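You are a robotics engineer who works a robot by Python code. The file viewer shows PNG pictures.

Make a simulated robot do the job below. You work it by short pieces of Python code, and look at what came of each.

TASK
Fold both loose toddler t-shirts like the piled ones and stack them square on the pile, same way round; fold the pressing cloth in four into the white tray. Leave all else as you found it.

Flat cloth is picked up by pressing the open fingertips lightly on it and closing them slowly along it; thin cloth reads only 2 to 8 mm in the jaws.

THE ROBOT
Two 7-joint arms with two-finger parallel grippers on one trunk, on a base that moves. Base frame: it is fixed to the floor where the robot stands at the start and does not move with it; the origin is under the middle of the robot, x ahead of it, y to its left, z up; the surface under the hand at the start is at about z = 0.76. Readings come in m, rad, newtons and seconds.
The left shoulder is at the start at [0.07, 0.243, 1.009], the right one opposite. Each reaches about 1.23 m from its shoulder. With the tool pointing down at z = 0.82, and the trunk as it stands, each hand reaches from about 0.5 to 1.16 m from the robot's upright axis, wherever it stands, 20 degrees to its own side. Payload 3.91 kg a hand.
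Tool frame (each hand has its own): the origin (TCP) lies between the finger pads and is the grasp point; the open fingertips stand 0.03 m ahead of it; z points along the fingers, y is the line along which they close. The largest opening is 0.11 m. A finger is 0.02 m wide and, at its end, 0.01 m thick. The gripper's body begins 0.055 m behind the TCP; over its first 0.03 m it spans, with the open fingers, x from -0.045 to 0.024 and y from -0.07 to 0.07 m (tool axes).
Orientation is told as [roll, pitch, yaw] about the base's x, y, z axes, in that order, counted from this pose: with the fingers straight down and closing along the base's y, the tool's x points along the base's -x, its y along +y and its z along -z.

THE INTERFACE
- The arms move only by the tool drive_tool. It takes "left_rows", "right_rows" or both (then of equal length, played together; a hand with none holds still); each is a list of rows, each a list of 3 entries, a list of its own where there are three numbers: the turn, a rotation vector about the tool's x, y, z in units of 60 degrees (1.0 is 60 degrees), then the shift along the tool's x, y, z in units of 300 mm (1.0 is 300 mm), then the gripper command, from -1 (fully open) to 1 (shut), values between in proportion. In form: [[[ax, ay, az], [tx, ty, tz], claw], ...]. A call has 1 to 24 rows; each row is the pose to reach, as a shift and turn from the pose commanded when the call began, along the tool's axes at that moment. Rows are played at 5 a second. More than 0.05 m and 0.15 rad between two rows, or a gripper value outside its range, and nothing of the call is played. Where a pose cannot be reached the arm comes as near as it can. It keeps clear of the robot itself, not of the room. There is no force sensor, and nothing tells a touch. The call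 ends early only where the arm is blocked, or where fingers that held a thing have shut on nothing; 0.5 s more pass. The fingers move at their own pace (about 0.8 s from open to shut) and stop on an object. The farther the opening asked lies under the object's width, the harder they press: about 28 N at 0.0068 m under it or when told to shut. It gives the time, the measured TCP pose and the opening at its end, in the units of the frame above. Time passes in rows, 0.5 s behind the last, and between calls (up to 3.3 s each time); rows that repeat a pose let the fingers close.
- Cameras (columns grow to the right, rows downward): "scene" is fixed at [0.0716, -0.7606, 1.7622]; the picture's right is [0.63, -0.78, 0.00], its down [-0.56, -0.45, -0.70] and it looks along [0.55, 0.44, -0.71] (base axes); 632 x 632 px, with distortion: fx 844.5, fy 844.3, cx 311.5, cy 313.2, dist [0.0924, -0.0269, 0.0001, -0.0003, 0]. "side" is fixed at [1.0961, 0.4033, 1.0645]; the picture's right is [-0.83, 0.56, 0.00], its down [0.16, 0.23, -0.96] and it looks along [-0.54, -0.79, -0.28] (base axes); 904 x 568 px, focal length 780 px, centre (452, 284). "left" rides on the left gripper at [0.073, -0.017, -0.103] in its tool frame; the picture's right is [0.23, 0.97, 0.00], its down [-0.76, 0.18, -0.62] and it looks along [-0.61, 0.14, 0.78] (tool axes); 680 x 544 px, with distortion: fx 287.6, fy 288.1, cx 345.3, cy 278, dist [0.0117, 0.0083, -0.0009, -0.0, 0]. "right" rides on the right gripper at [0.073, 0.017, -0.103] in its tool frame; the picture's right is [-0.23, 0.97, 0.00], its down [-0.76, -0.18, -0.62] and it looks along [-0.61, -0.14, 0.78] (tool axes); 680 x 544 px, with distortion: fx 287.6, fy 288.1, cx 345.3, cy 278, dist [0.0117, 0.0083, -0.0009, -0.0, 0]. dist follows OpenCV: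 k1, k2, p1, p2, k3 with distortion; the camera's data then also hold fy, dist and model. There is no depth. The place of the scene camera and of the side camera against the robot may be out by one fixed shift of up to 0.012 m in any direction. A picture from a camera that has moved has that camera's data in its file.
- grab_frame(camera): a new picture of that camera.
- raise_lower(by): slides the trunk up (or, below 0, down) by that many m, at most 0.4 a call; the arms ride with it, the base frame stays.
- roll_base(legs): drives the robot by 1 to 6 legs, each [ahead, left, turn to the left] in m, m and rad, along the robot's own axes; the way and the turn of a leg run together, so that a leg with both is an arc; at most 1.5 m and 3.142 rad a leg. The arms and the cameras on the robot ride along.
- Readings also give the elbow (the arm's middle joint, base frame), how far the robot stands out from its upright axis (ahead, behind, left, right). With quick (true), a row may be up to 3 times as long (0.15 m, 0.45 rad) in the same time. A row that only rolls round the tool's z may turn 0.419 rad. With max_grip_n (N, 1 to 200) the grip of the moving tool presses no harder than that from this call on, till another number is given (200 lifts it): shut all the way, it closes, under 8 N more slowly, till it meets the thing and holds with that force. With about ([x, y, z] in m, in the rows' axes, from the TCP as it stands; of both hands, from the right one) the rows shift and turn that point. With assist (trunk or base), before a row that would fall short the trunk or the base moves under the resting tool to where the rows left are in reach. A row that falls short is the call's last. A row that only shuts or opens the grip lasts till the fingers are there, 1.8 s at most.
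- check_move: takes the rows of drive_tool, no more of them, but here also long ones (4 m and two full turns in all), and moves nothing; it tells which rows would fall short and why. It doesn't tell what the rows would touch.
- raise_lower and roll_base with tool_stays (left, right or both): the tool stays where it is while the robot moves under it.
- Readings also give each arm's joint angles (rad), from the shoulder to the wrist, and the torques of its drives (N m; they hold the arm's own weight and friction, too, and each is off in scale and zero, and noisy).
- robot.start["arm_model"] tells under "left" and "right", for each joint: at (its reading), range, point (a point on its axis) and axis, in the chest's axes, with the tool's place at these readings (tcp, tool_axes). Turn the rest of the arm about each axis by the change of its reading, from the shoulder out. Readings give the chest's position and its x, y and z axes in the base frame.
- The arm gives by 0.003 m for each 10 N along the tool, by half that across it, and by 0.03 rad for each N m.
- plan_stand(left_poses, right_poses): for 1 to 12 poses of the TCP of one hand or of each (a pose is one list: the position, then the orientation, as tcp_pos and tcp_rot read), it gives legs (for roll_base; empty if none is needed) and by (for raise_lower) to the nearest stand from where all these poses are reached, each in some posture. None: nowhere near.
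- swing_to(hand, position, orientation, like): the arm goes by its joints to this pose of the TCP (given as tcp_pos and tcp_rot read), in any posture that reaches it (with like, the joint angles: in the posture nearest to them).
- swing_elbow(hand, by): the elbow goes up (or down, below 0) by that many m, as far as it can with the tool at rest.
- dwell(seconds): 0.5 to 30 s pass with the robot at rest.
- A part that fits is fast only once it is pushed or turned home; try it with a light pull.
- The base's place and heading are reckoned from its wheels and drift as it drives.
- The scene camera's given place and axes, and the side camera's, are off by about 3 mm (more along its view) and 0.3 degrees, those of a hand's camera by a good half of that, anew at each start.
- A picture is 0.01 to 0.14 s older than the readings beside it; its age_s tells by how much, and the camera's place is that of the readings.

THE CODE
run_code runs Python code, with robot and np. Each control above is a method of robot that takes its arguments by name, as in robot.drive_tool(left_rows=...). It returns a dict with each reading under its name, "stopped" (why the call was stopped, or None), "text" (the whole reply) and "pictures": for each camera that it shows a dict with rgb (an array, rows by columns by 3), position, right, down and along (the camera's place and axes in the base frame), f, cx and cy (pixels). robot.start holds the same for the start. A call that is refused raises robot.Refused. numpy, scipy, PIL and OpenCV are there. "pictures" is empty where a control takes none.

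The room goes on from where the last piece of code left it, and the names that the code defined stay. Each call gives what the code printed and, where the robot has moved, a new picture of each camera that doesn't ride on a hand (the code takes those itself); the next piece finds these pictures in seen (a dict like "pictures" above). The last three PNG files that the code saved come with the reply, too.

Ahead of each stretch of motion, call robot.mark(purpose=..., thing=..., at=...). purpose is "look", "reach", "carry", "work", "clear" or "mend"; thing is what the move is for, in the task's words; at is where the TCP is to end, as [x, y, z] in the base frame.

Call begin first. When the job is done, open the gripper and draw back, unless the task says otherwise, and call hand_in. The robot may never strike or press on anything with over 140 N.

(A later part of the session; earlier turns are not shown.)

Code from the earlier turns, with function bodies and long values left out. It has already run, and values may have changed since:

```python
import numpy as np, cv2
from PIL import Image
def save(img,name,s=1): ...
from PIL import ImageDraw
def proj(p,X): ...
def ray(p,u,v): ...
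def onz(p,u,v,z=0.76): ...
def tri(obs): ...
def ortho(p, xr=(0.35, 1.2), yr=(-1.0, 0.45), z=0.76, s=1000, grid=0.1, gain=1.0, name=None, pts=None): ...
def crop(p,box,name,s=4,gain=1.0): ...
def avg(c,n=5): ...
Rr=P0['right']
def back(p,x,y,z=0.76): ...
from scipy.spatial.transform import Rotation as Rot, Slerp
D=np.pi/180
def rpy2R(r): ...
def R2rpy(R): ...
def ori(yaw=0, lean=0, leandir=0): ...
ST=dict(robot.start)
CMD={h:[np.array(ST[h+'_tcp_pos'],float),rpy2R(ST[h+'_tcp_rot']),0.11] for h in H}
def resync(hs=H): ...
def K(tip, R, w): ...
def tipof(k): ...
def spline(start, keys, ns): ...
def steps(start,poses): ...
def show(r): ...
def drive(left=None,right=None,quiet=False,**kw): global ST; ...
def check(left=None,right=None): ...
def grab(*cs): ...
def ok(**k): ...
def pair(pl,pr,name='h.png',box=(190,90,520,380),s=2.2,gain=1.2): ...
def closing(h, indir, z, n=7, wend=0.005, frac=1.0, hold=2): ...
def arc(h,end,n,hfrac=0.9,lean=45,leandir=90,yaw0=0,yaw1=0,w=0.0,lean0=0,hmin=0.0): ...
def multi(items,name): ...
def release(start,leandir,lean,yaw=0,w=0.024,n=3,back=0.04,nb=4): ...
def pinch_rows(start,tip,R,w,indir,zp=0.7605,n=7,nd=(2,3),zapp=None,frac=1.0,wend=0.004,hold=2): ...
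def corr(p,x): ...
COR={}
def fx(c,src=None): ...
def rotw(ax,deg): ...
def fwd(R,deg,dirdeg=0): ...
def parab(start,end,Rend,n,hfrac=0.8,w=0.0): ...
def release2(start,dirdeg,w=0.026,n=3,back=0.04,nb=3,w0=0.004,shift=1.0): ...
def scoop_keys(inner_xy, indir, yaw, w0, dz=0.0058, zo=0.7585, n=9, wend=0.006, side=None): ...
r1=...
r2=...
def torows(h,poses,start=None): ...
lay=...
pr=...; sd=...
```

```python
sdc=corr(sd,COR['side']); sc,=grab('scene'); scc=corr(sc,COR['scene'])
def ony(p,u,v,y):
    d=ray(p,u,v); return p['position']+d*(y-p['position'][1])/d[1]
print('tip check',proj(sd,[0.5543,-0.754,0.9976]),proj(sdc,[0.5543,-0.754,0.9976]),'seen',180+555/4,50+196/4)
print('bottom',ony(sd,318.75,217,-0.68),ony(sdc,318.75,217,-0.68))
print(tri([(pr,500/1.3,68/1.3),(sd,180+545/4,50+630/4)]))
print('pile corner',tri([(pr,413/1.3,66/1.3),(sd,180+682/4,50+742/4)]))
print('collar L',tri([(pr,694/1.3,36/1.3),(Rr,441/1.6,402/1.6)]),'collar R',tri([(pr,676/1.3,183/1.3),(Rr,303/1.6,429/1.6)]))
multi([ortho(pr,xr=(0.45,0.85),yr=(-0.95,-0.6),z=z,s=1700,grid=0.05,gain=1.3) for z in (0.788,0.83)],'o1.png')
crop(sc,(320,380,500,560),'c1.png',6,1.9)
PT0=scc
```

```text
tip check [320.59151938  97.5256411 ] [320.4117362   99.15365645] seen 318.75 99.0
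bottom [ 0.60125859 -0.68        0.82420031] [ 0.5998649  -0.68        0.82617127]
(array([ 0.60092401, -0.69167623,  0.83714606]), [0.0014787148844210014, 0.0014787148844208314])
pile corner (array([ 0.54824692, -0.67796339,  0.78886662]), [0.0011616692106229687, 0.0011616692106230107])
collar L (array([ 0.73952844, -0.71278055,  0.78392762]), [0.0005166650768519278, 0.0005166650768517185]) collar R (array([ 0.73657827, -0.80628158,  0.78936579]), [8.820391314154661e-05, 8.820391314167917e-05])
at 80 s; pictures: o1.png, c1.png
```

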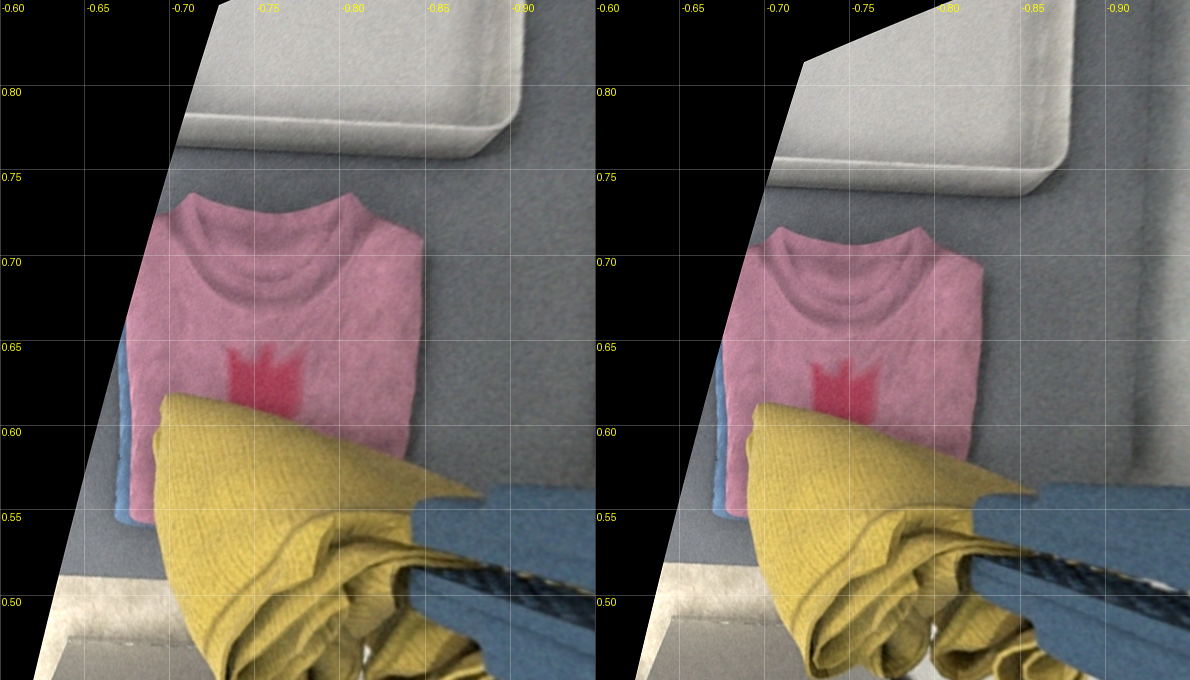

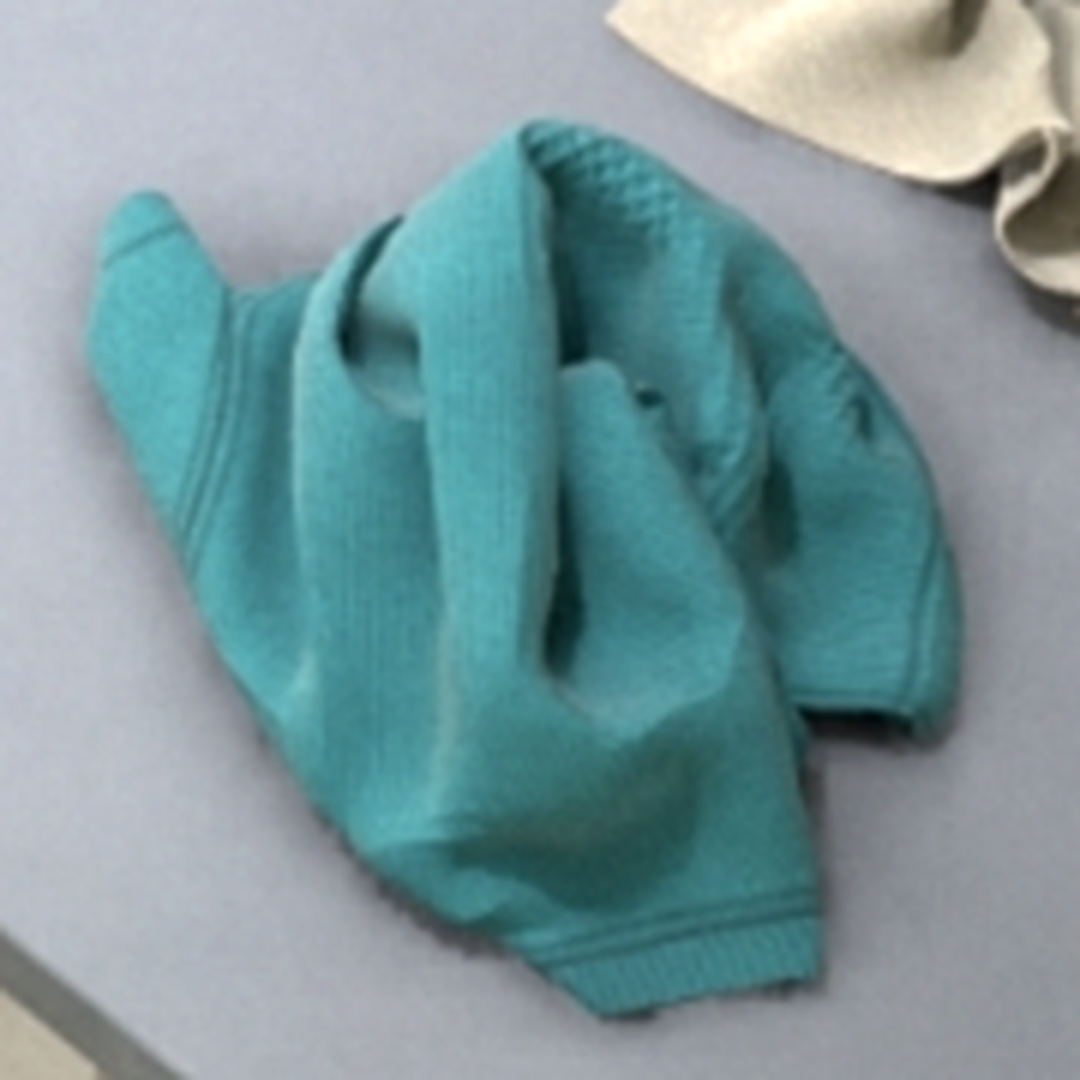

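```python
r_=spline(CMD['right'],[K([0.512,-0.755,0.968],ori(-78),0),K([0.522,-0.755,0.945],fwd(ori(-78),2),0),K([0.585,-0.757,0.897],fwd(ori(-82),12),0),K([0.672,-0.759,0.84],fwd(ori(-88),24),0)],[5,3,6,7])
print(steps(CMD['right'],r_))
if ok(right=r_):
    drive(right=r_)
    pr,sd,sc=grab('right','side','scene'); crop(sd,(180,130,400,290),'c1.png',5,1.5)
    multi([ortho(pr,xr=(0.48,0.78),yr=(-0.92,-0.62),z=0.80,s=2200,grid=0.05,gain=1.3),Image.fromarray(pr['rgb'])],'o1.png')
```

```text
(np.float64(0.01653880431935099), 0.04747295565424589)
every row is in reach
t 85.0 stopped: None
left tip [0.7993 0.2183 0.9002] err mm [-0.7 -1.6  0.2] rot err [-0.004  0.    -0.002] open 0.05 elbow [0.462, 0.6, 1.12]
    q [1.864, 0.787, -1.749, 1.735, 1.777, -1.56, -0.12] tau [46.42, -7.32, 16.43, -1.72, -0.28, 0.22, 0.22]
right tip [ 0.6712 -0.7585  0.8422] err mm [-0.9  0.5  2.3] rot err [-0.    -0.005 -0.   ] open 0.0041 elbow [0.25, -0.751, 1.065]
    q [1.955, 1.279, -1.997, 1.367, 1.712, -1.943, 1.604] tau [34.2, -16.55, 16.8, -1.47, 0.36, -0.35, -0.2]
at 85 s; pictures: scene, side, c1.png, o1.png
```

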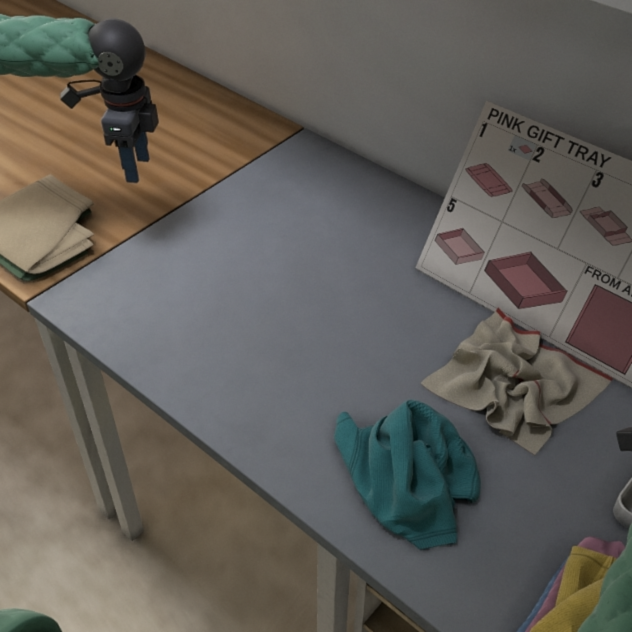

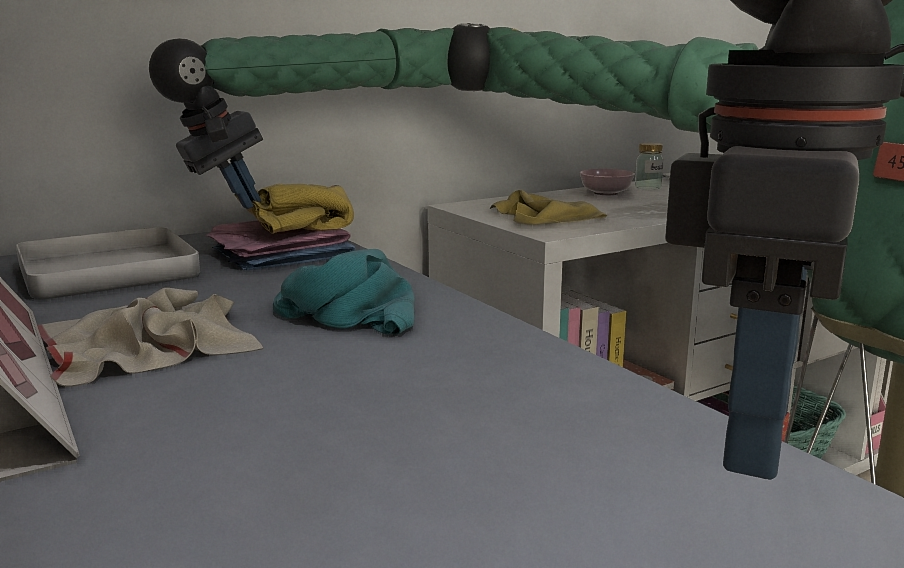

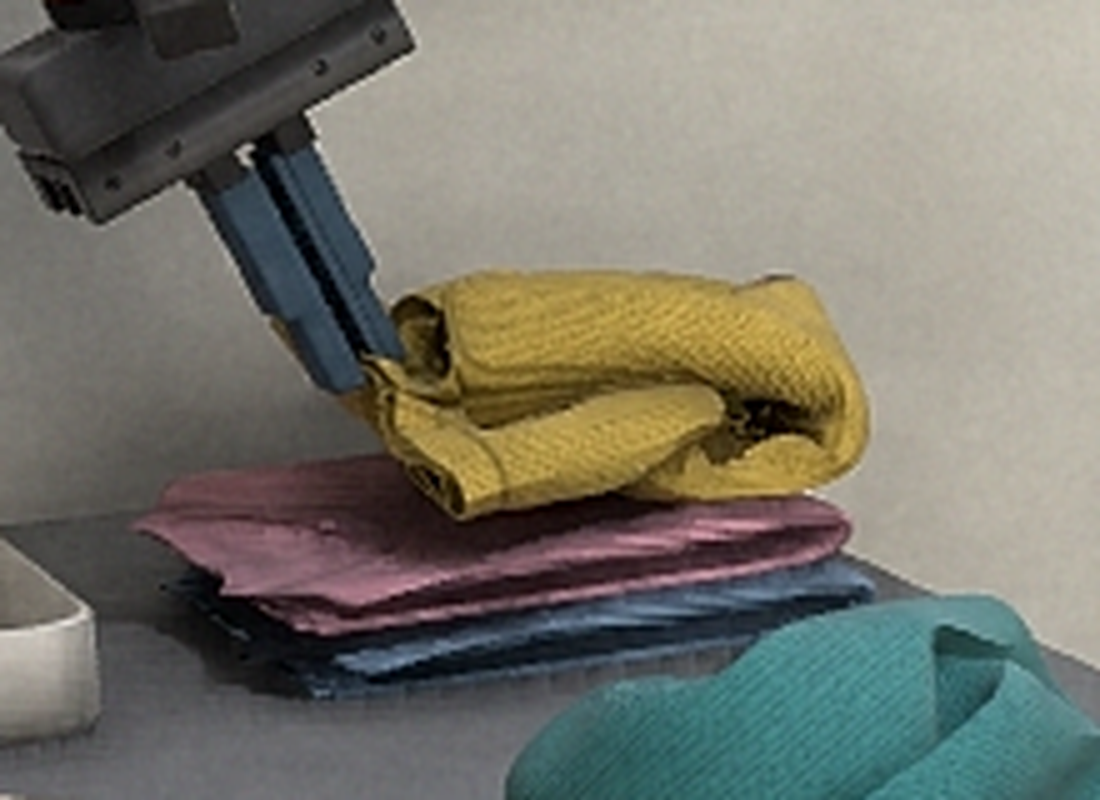

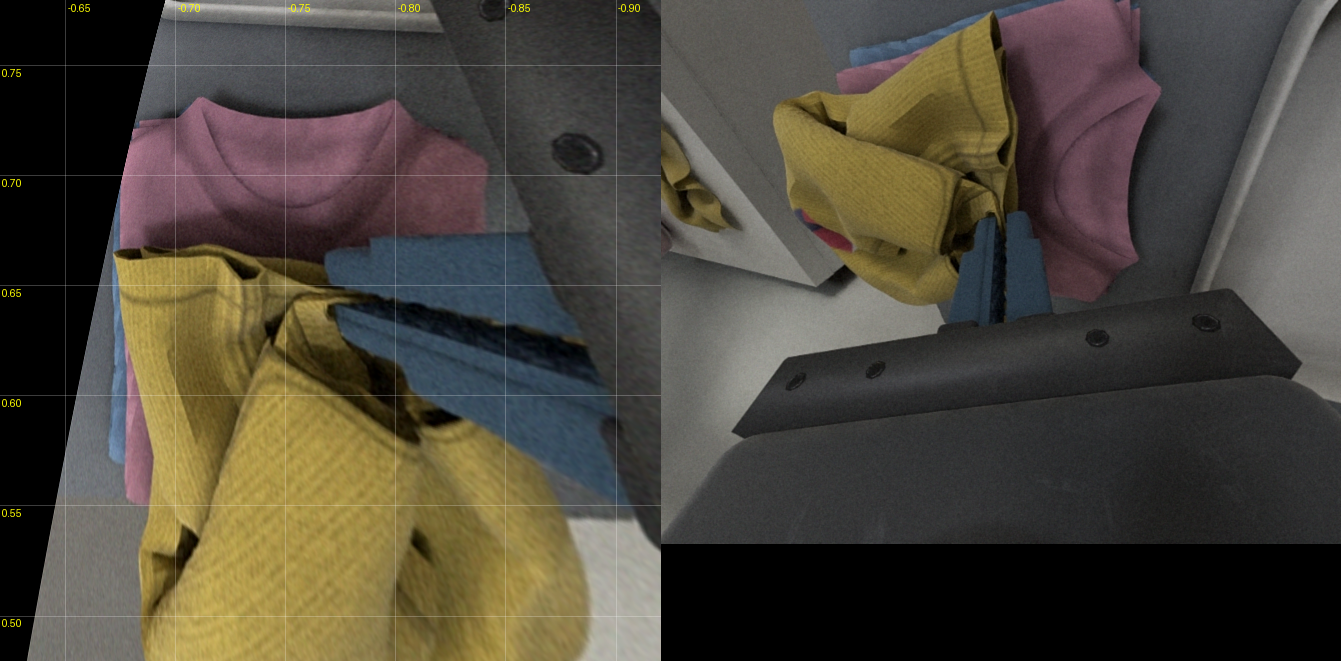

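```python
pr=avg('right',3); crop(pr,(80,0,520,340),'c1.png',3,1.5)
sc=avg('scene',3); crop(sc,(500,510,632,632),'c2.png',6,1.8)
```

```text
at 86 s; pictures: c1.png, c2.png
```

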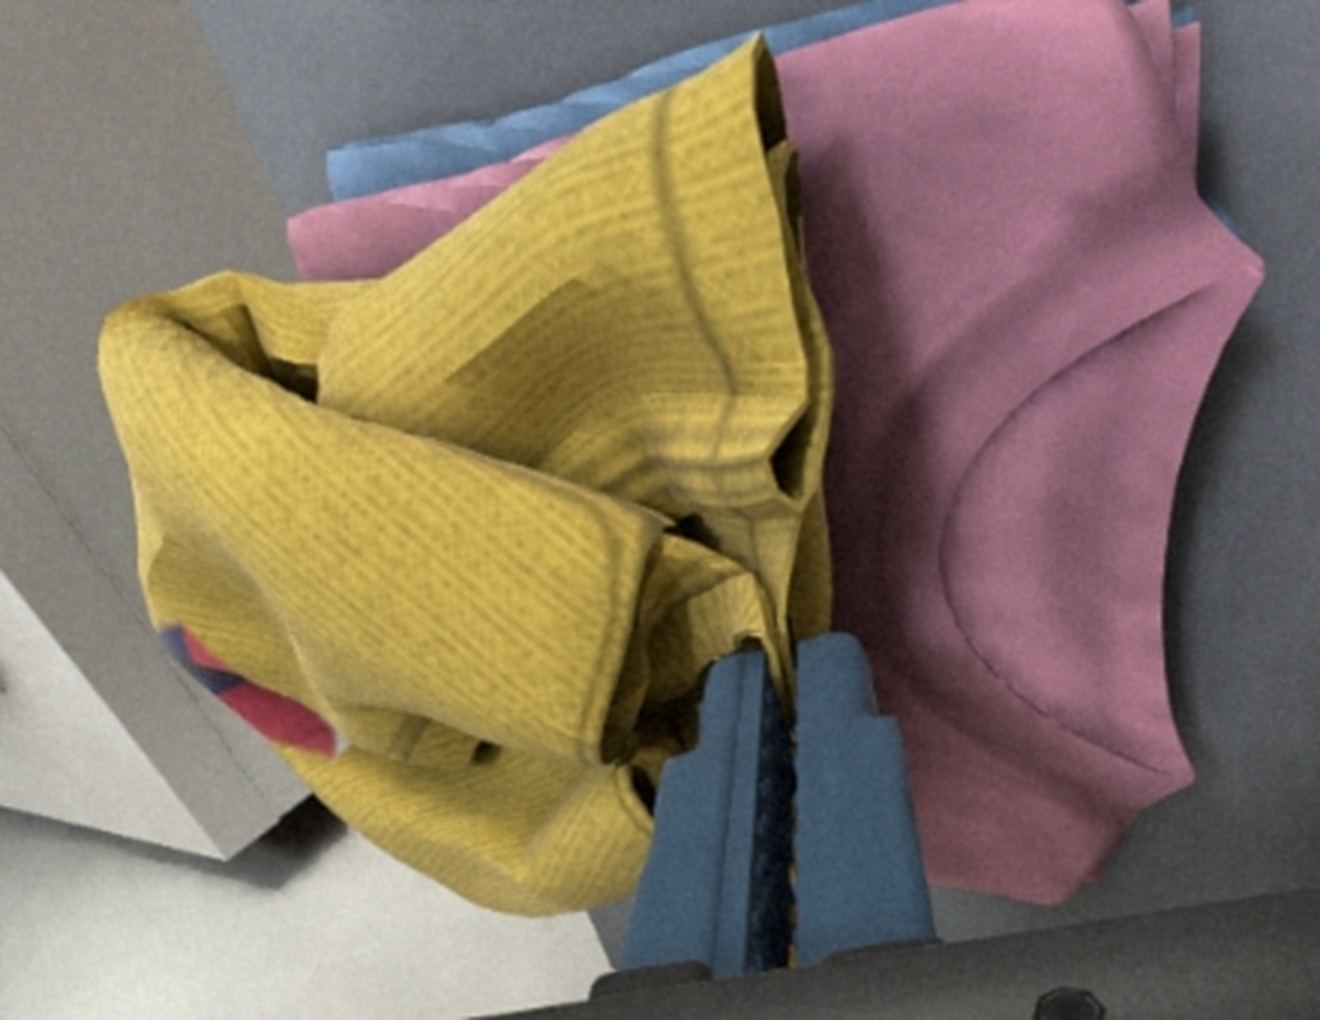

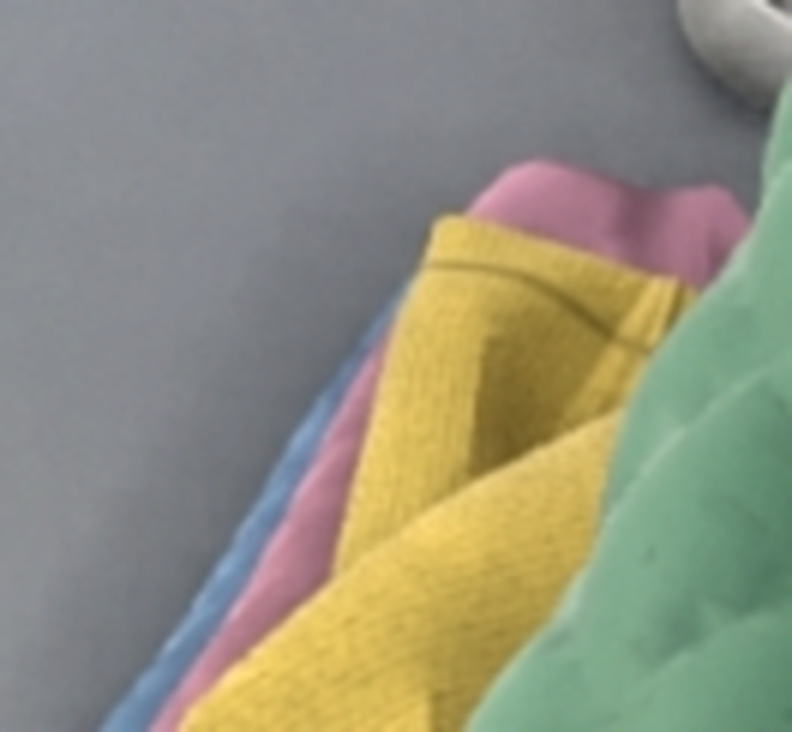

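```python
Rp=fwd(ori(-91.6),27)
r_=spline(CMD['right'],[K([0.705,-0.760,0.818],Rp,0),K([0.718,-0.760,0.806],Rp,0)],[4,3])
r_+=release2(r_[-1],0,w=0.03,back=0.045)
r_+=spline(r_[-1],[K([0.70,-0.765,0.905],fwd(ori(-80),10),0.04),K([0.655,-0.77,0.93],ori(-70),0.05)],[4,4])
print(len(r_),steps(CMD['right'],r_))
if ok(right=r_):
    drive(right=r_)
    pr,sd,sc=grab('right','side','scene'); crop(sd,(180,130,400,290),'c1.png',5,1.5)
    crop(pr,(60,0,620,360),'c2.png',2.4,1.5)
```

```text
22 (np.float64(0.01851882113909976), 0.0896947606686188)
every row is in reach
t 91.0 stopped: None
left tip [0.7996 0.2181 0.8999] err mm [-0.4 -1.8 -0.1] rot err [-0.004  0.    -0.004] open 0.05 elbow [0.462, 0.6, 1.12]
    q [1.862, 0.787, -1.749, 1.733, 1.775, -1.559, -0.122] tau [46.38, -7.26, 15.41, -1.49, -0.24, 0.08, 0.08]
right tip [ 0.6535 -0.7703  0.9329] err mm [-1.6 -0.3  2.9] rot err [ 0.001 -0.002 -0.   ] open 0.05 elbow [0.157, -0.776, 1.045]
    q [2.059, 1.464, -1.826, 1.56, 1.616, -1.792, 1.316] tau [26.3, -20.86, 17.26, -0.7, 0.33, -0.1, -0.11]
at 91 s; pictures: scene, side, c1.png, c2.png
```

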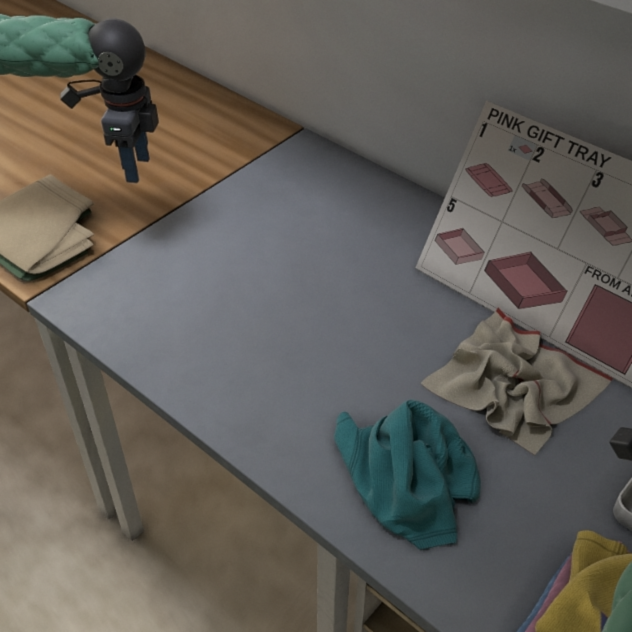

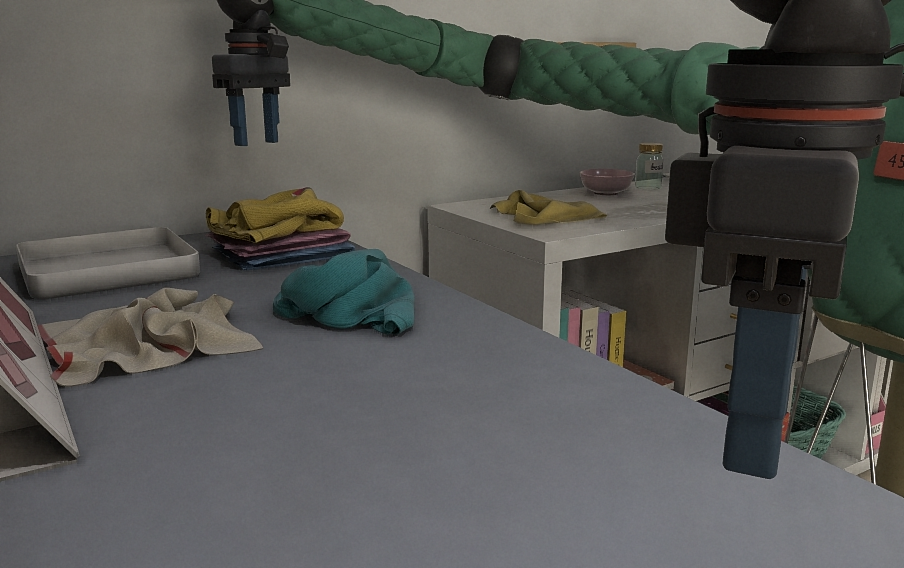

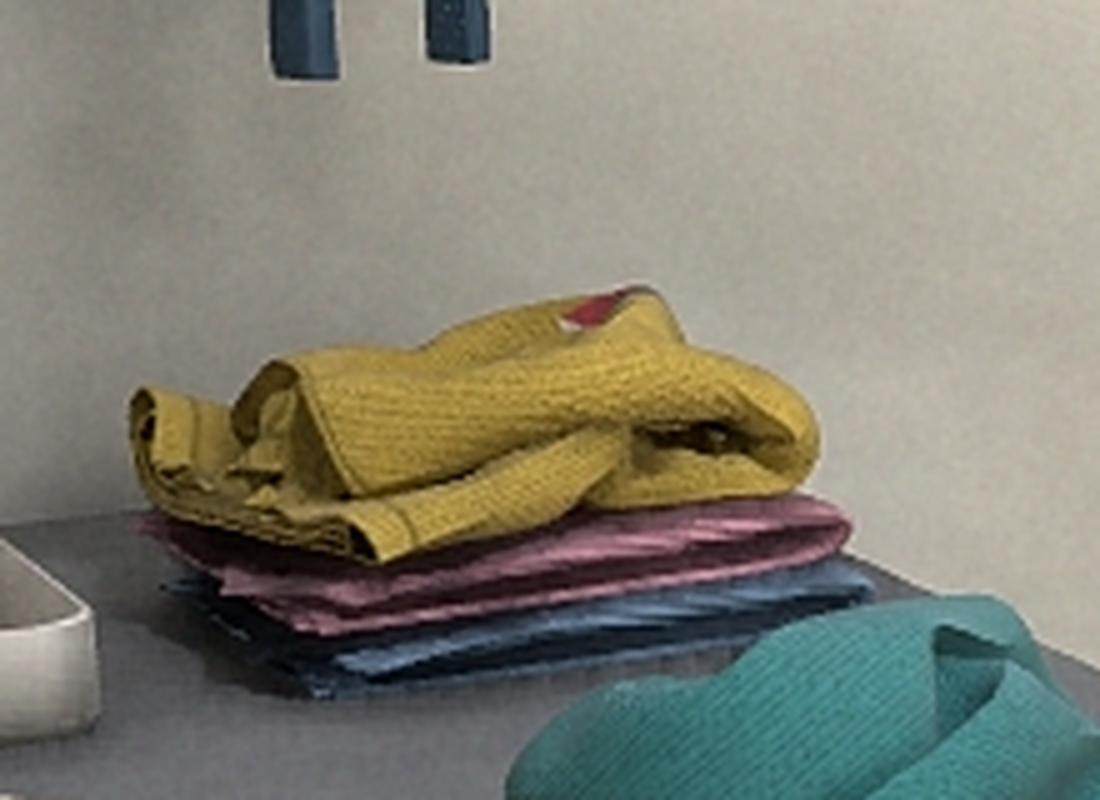

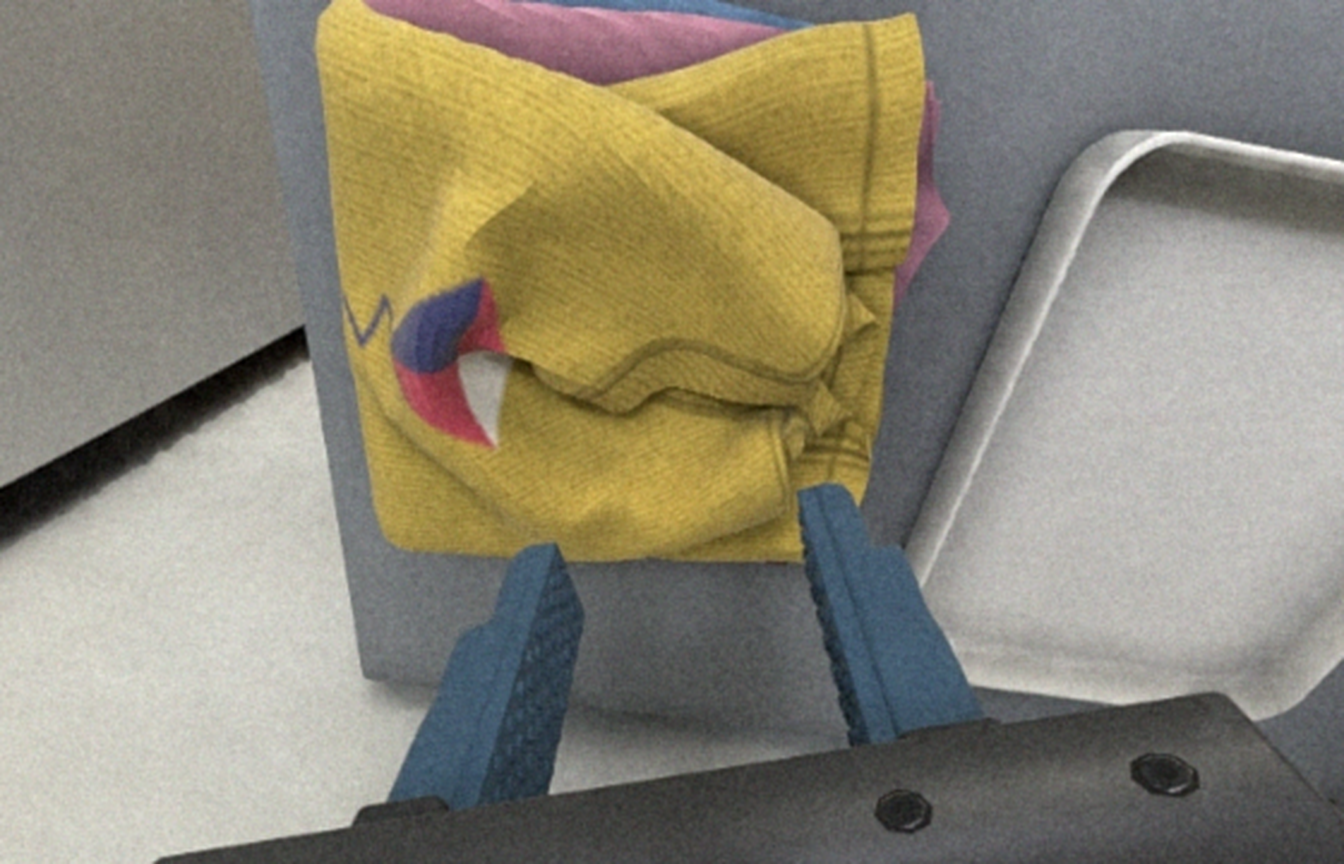

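```python
pr=avg('right',4); sd=avg('side',4); sdc=corr(sd,COR['side']); PY1=(pr,sdc)
def cp(u,v): return (60+u/2.4,v/2.4)
def sp(u,v): return (180+u/5,130+v/5)
for k,a,b in [('hem L',cp(915,15),sp(380,560)),('print top',cp(400,370),sp(640,287)),('L shoulder top',cp(835,340),sp(298,365)),('hem R',cp(862,500),sp(140,390)),('fold L',cp(335,10),sp(815,440))]:
    X,e=tri([(pr,*a),(sdc,*b)]); print(k,X.round(4),np.round(e,4))
print([ony(sdc,*sp(345,492),y).round(3) for y in (-0.70,-0.72,-0.74)])
ortho(pr,xr=(0.5,0.78),yr=(-0.9,-0.63),z=0.82,s=3600,grid=0.02,gain=1.5,name='o1.png')
crop(sd,(195,175,355,275),'c1.png',8,1.7)
```

```text
hem L [ 0.7056 -0.6682  0.8029] [0.0001 0.0001]
print top [ 0.5752 -0.7622  0.8593] [0.0036 0.0036]
L shoulder top [ 0.6975 -0.7422  0.8474] [0.0029 0.0029]
hem R [ 0.727  -0.7978  0.8326] [0.0055 0.0055]
fold L [ 0.5544 -0.6876  0.8186] [0.0008 0.0008]
[array([ 0.704, -0.7  ,  0.817]), array([ 0.696, -0.72 ,  0.813]), array([ 0.689, -0.74 ,  0.808])]
at 91 s; pictures: o1.png, c1.png
```

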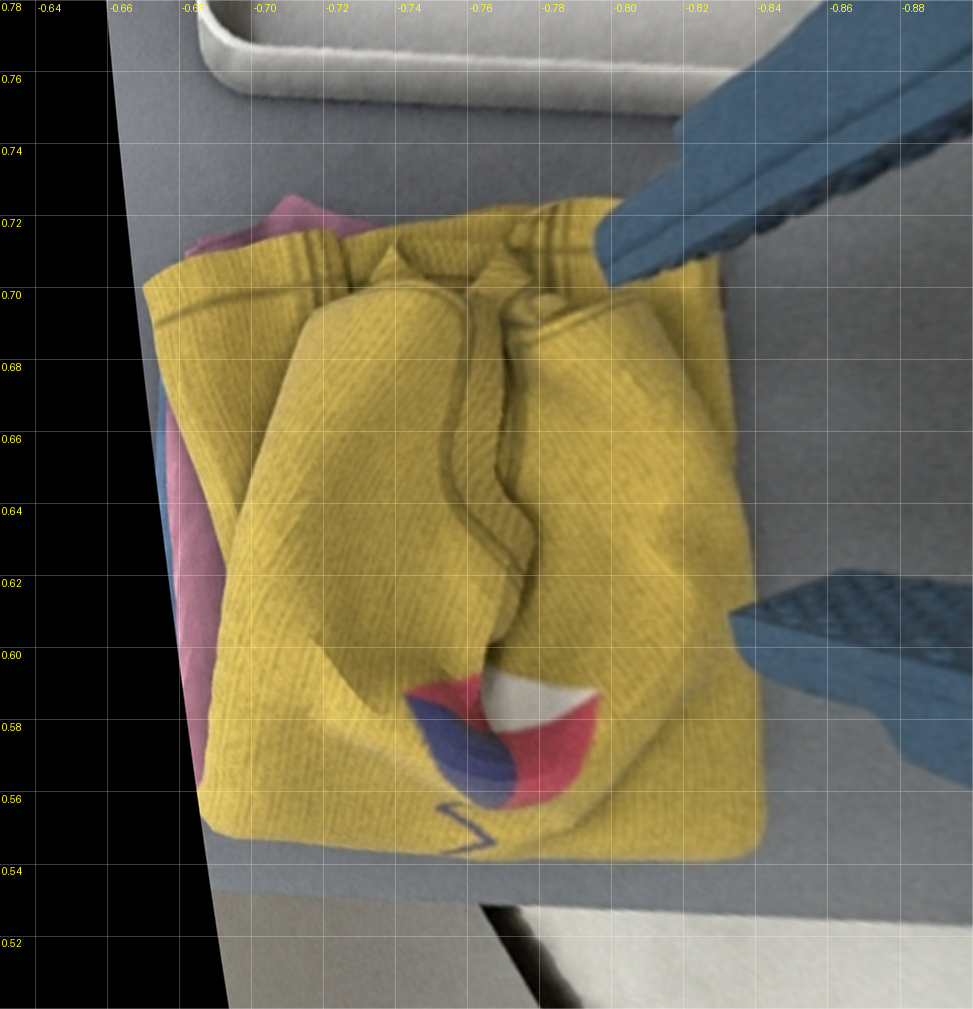

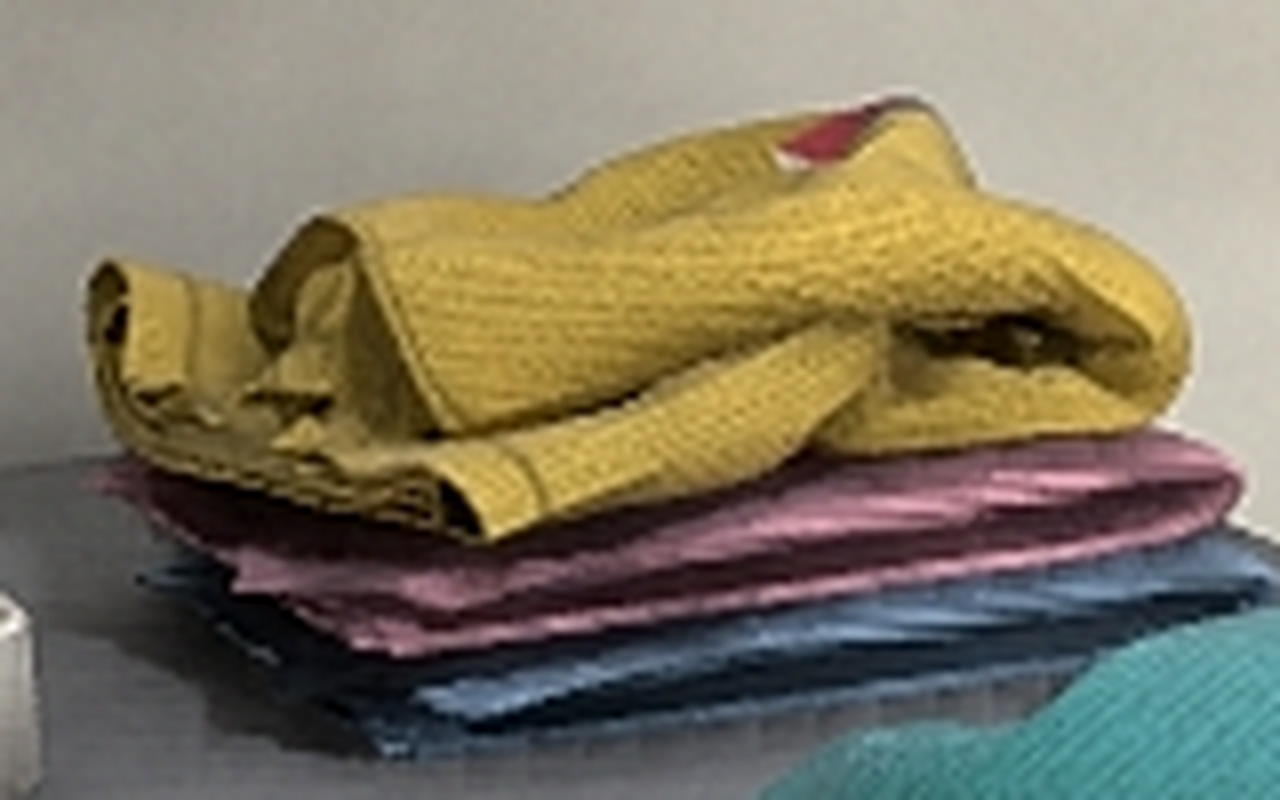

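```python
robot.mark(purpose='mend',thing="yellow t-shirt on the pile: spread the curled shoulders",at=[0.78,-0.765,0.88])
r=robot.raise_lower(by=0.2,tool_stays='right'); ST=r; print(r['text']); resync()
Rq=fwd(ori(-170),40)
r_=spline(CMD['right'],[K([0.72,-0.767,0.915],fwd(ori(-125),20),0.045),K([0.762,-0.765,0.862],Rq,0.04)],[8,8])
print(steps(CMD['right'],r_))
if ok(right=r_):
    drive(right=r_)
    pr=avg('right',3); sd=avg('side',3); crop(pr,(140,60,560,360),'c2.png',3.2,1.5); crop(sd,(130,130,400,290),'c1.png',4.5,1.5)
```

```text
time_s: 94.7
left_tcp_pos: [0.8002, 0.218, 1.1295]
left_tcp_rot: [-0.004, -0.002, -1.049]
left_opening: 0.05
left_joint angles: [1.861, 0.789, -1.747, 1.737, 1.773, -1.56, -0.12]
left_joint torques: [47.61, -6.58, 17.14, -0.97, -0.37, 0.03, 0.27]
left_elbow: [0.462, 0.601, 1.319]
right_tcp_pos: [0.6538, -0.7703, 0.9622]
right_tcp_rot: [0.002, 0.0, -1.222]
right_opening: 0.05
right_joint angles: [1.885, 1.494, -2.002, 1.597, 1.588, -1.443, 1.319]
right_joint torques: [25.82, -13.01, 18.33, -0.25, 0.47, -0.07, -0.14]
right_elbow: [0.147, -0.779, 1.218]
trunk travel left (down, up): [-0.654, 0.286]
robot x, y, heading: [-0.0029, 0.0014, -0.002]
stands out: [0.86, 0.27, 0.69, 0.86]
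chest position: [0.01, -0.0032, 1.2089]
chest axes: [[1.0, 0.0002, -0.0083], [-0.0002, 1.0, 0.0027], [0.0083, -0.0027, 1.0]]
(np.float64(0.010928975645530182), 0.1271516830392127)
every row is in reach
t 98.3 stopped: None
left tip [0.7999 0.2176 1.0997] err mm [-0.2 -0.3  0.2] rot err [ 0.     0.    -0.002] open 0.05 elbow [0.461, 0.602, 1.322]
    q [1.862, 0.792, -1.745, 1.747, 1.772, -1.559, -0.113] tau [47.51, -6.33, 17.41, -0.93, -0.18, -0.03, 0.24]
right tip [ 0.7624 -0.7645  0.8618] err mm [ 0.4  0.6 -0.3] rot err [-0.003  0.002 -0.   ] open 0.041 elbow [0.435, -0.644, 1.2061]
    q [1.613, 0.89, -2.155, 0.796, 1.873, -1.883, 2.791] tau [50.53, -1.31, 8.85, -6.43, 0.11, -0.56, -0.15]
at 98 s; pictures: scene, side, c2.png, c1.png
```

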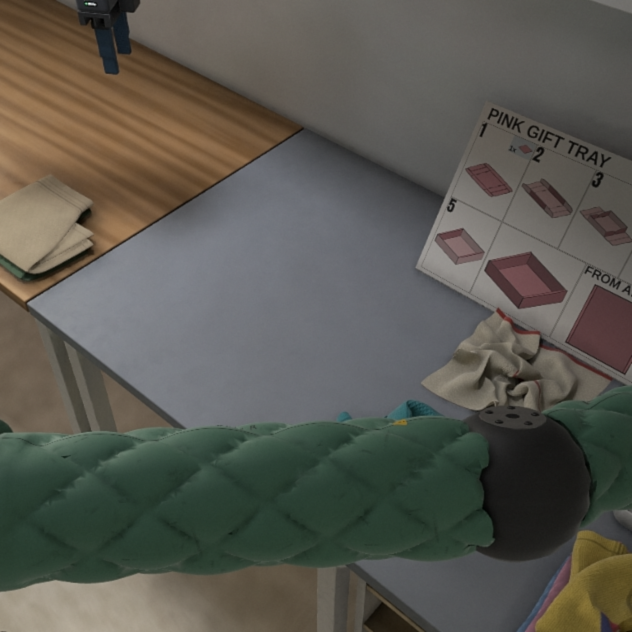

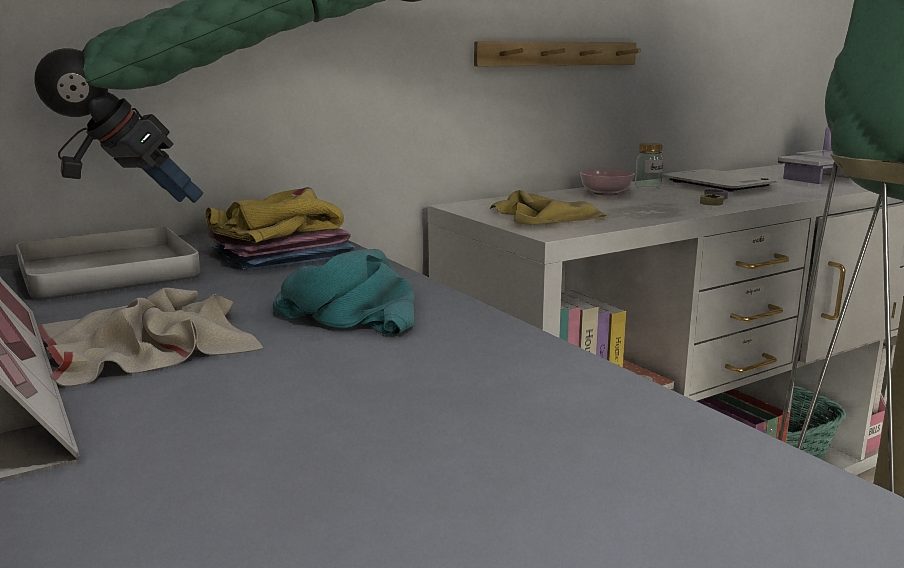

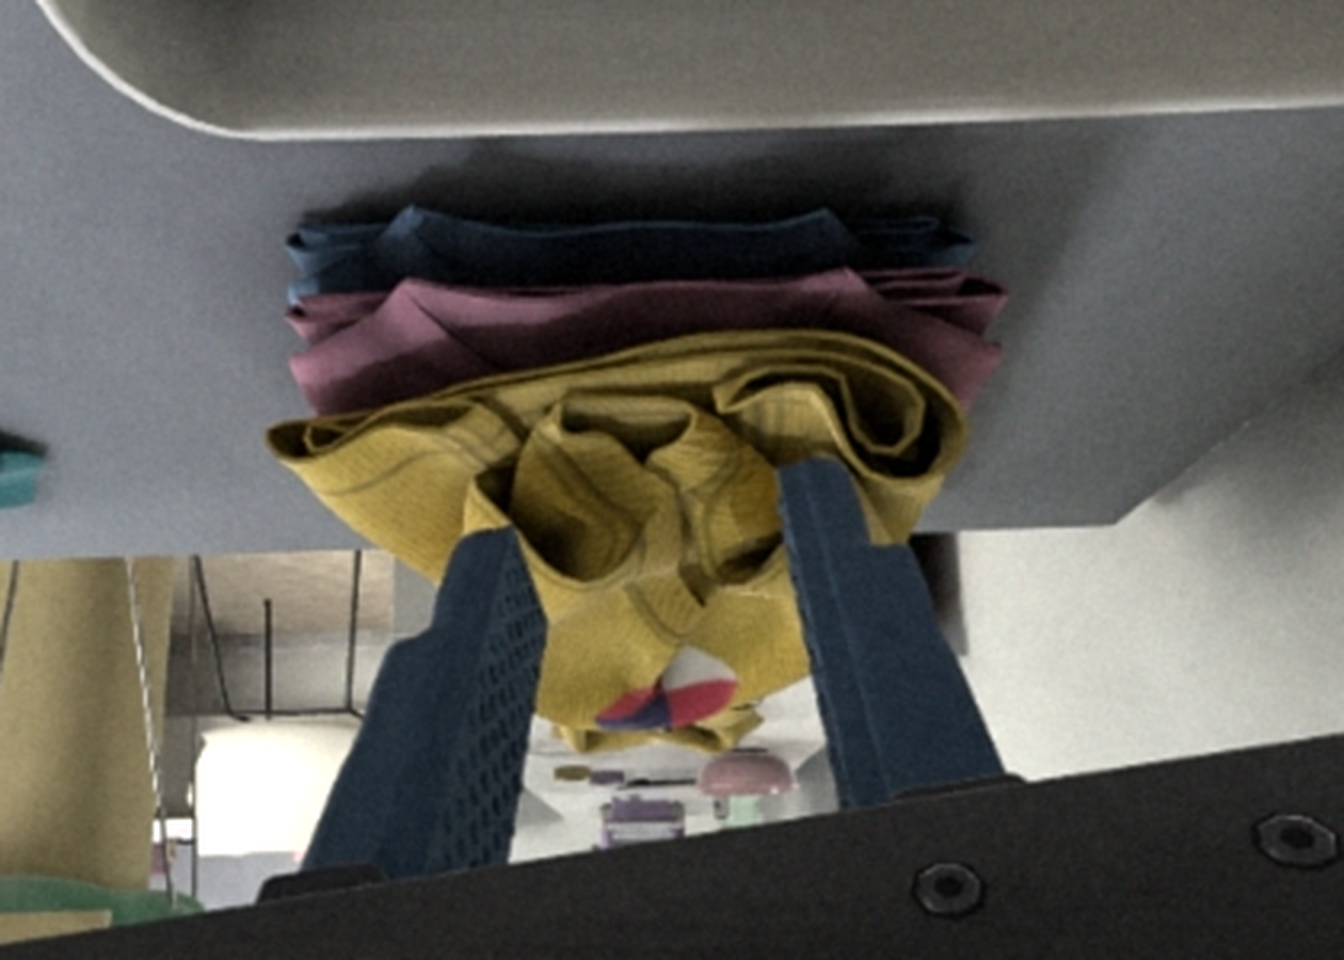

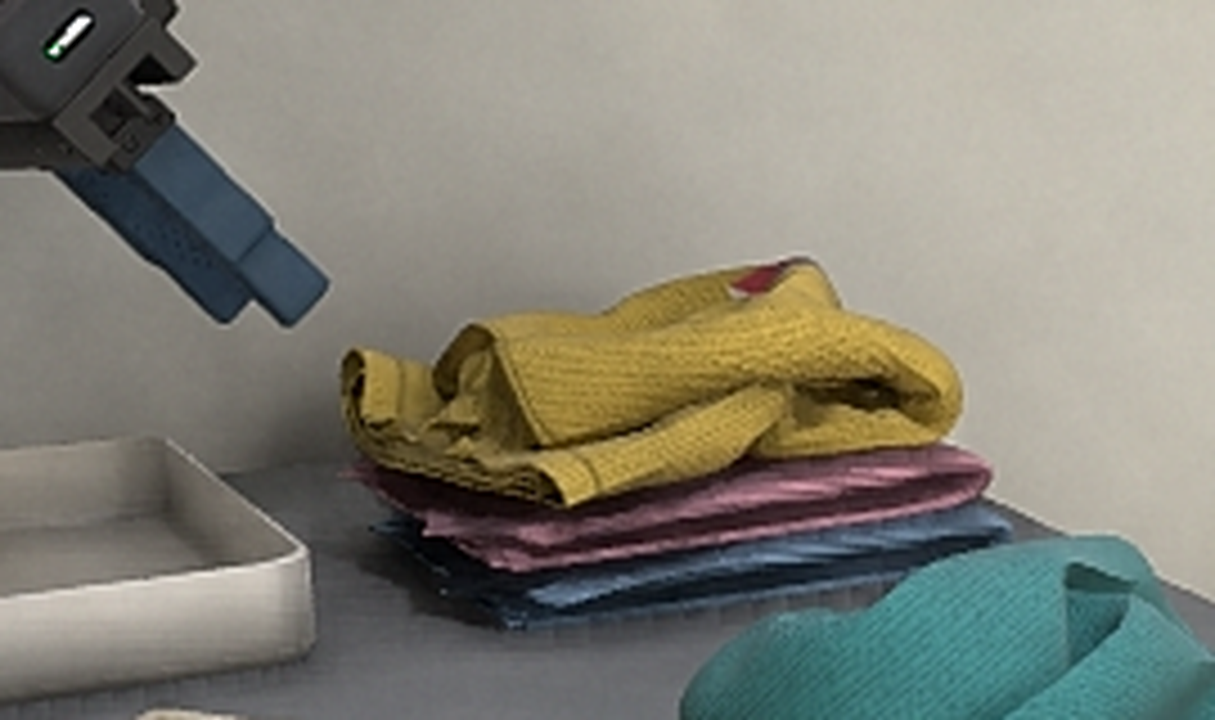

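```python
PY2=pr
I=Image.fromarray(np.clip(pr['rgb']*1.7,0,255).astype(np.uint8)).crop((215,145,465,295)).rotate(180).resize((1500,900),Image.LANCZOS)
Dd=ImageDraw.Draw(I,'RGBA')
# grid on the plane x=0.70
for y in np.arange(-0.86,-0.65,0.02):
    q=proj(pr,[[0.70,y,0.79],[0.70,y,0.87]]); q=(np.array([465,295])-q)*6; Dd.line([tuple(a) for a in q],fill=(255,255,255,70)); Dd.text(tuple(q[1]),'%.2f'%y,fill=(255,0,0))
for z in np.arange(0.79,0.875,0.01):
    q=proj(pr,[[0.70,-0.86,z],[0.70,-0.66,z]]); q=(np.array([465,295])-q)*6; Dd.line([tuple(a) for a in q],fill=(255,255,255,70)); Dd.text(tuple(q[0]),'%.2f'%z,fill=(255,0,0))
I.save('c1.png')
def cq(u,v): return (140+u/3.2,60+v/3.2)
for k,a,b in [('hemL',cq(268,435),cp(915,15)),('tipL',cq(560,400),cp(875,325)),('tipR',cq(697,412),cp(852,415)),('footL',cq(470,480),cp(828,218)),('archL',cq(600,585),cp(830,345))]:
    X,e=tri([(pr,*a),(PY1[0],*b)]); print(k,X.round(4),np.round(e,4))
print(pr['position'])
```

```text
hemL [ 0.7044 -0.6689  0.8069] [0.0004 0.0004]
tipL [ 0.7161 -0.7421  0.8086] [0.0008 0.0008]
tipR [ 0.7153 -0.772   0.8127] [0. 0.]
footL [ 0.6913 -0.7148  0.8148] [0.0001 0.0001]
archL [ 0.6941 -0.7452  0.8444] [0.002 0.002]
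[ 0.9053 -0.7671  0.9155]
at 98 s; pictures: c1.png
```

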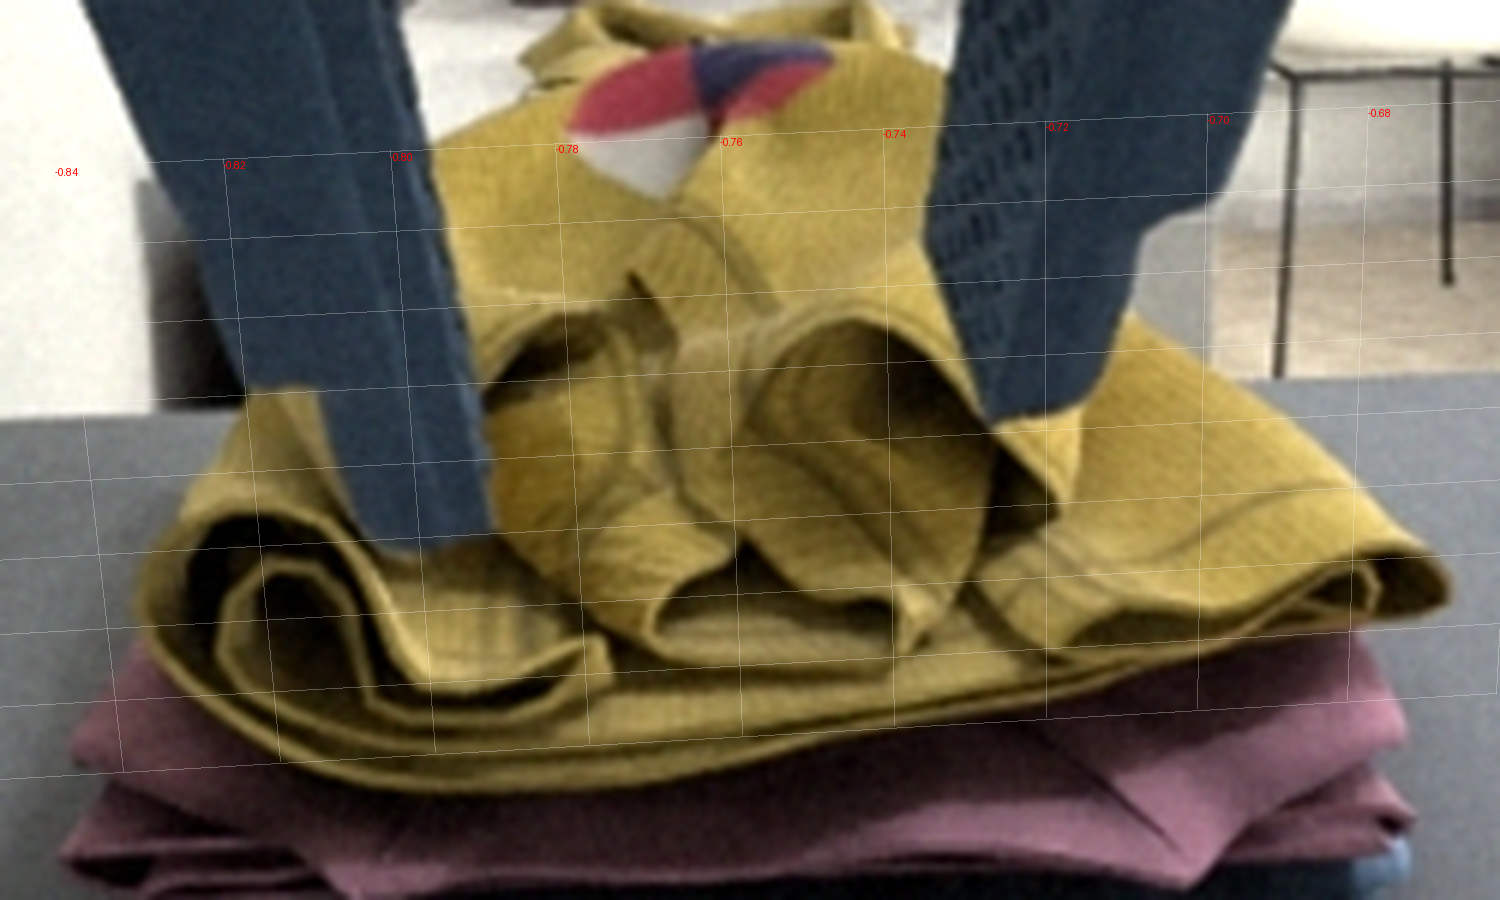

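```python
for lean in (50,58):
  for az in (0,8):
    Rq=rotw([0,0,1],az)@fwd(ori(-180),lean)
    ks=[K([0.725,-0.7635+0.05*np.sin(az*D),0.847],Rq,0.028),K([0.675,-0.7635,0.828],Rq,0.028),K([0.74,-0.7635,0.85],Rq,0.11)]
    print(lean,az); ok(right=ks)
```

```text
50 0
every row is in reach
50 8
every row is in reach
58 0
right hand would fall short: row 3 (row 3: joint 3, 6 at its end (1 is at the shoulder); short by 0.024 m and 0.017 rad; another posture of the arm reaches the last pose; with assist the robot looks for a place from which the rows are in reach)
58 8
every row is in reach
at 98 s; pictures: scene, side
```

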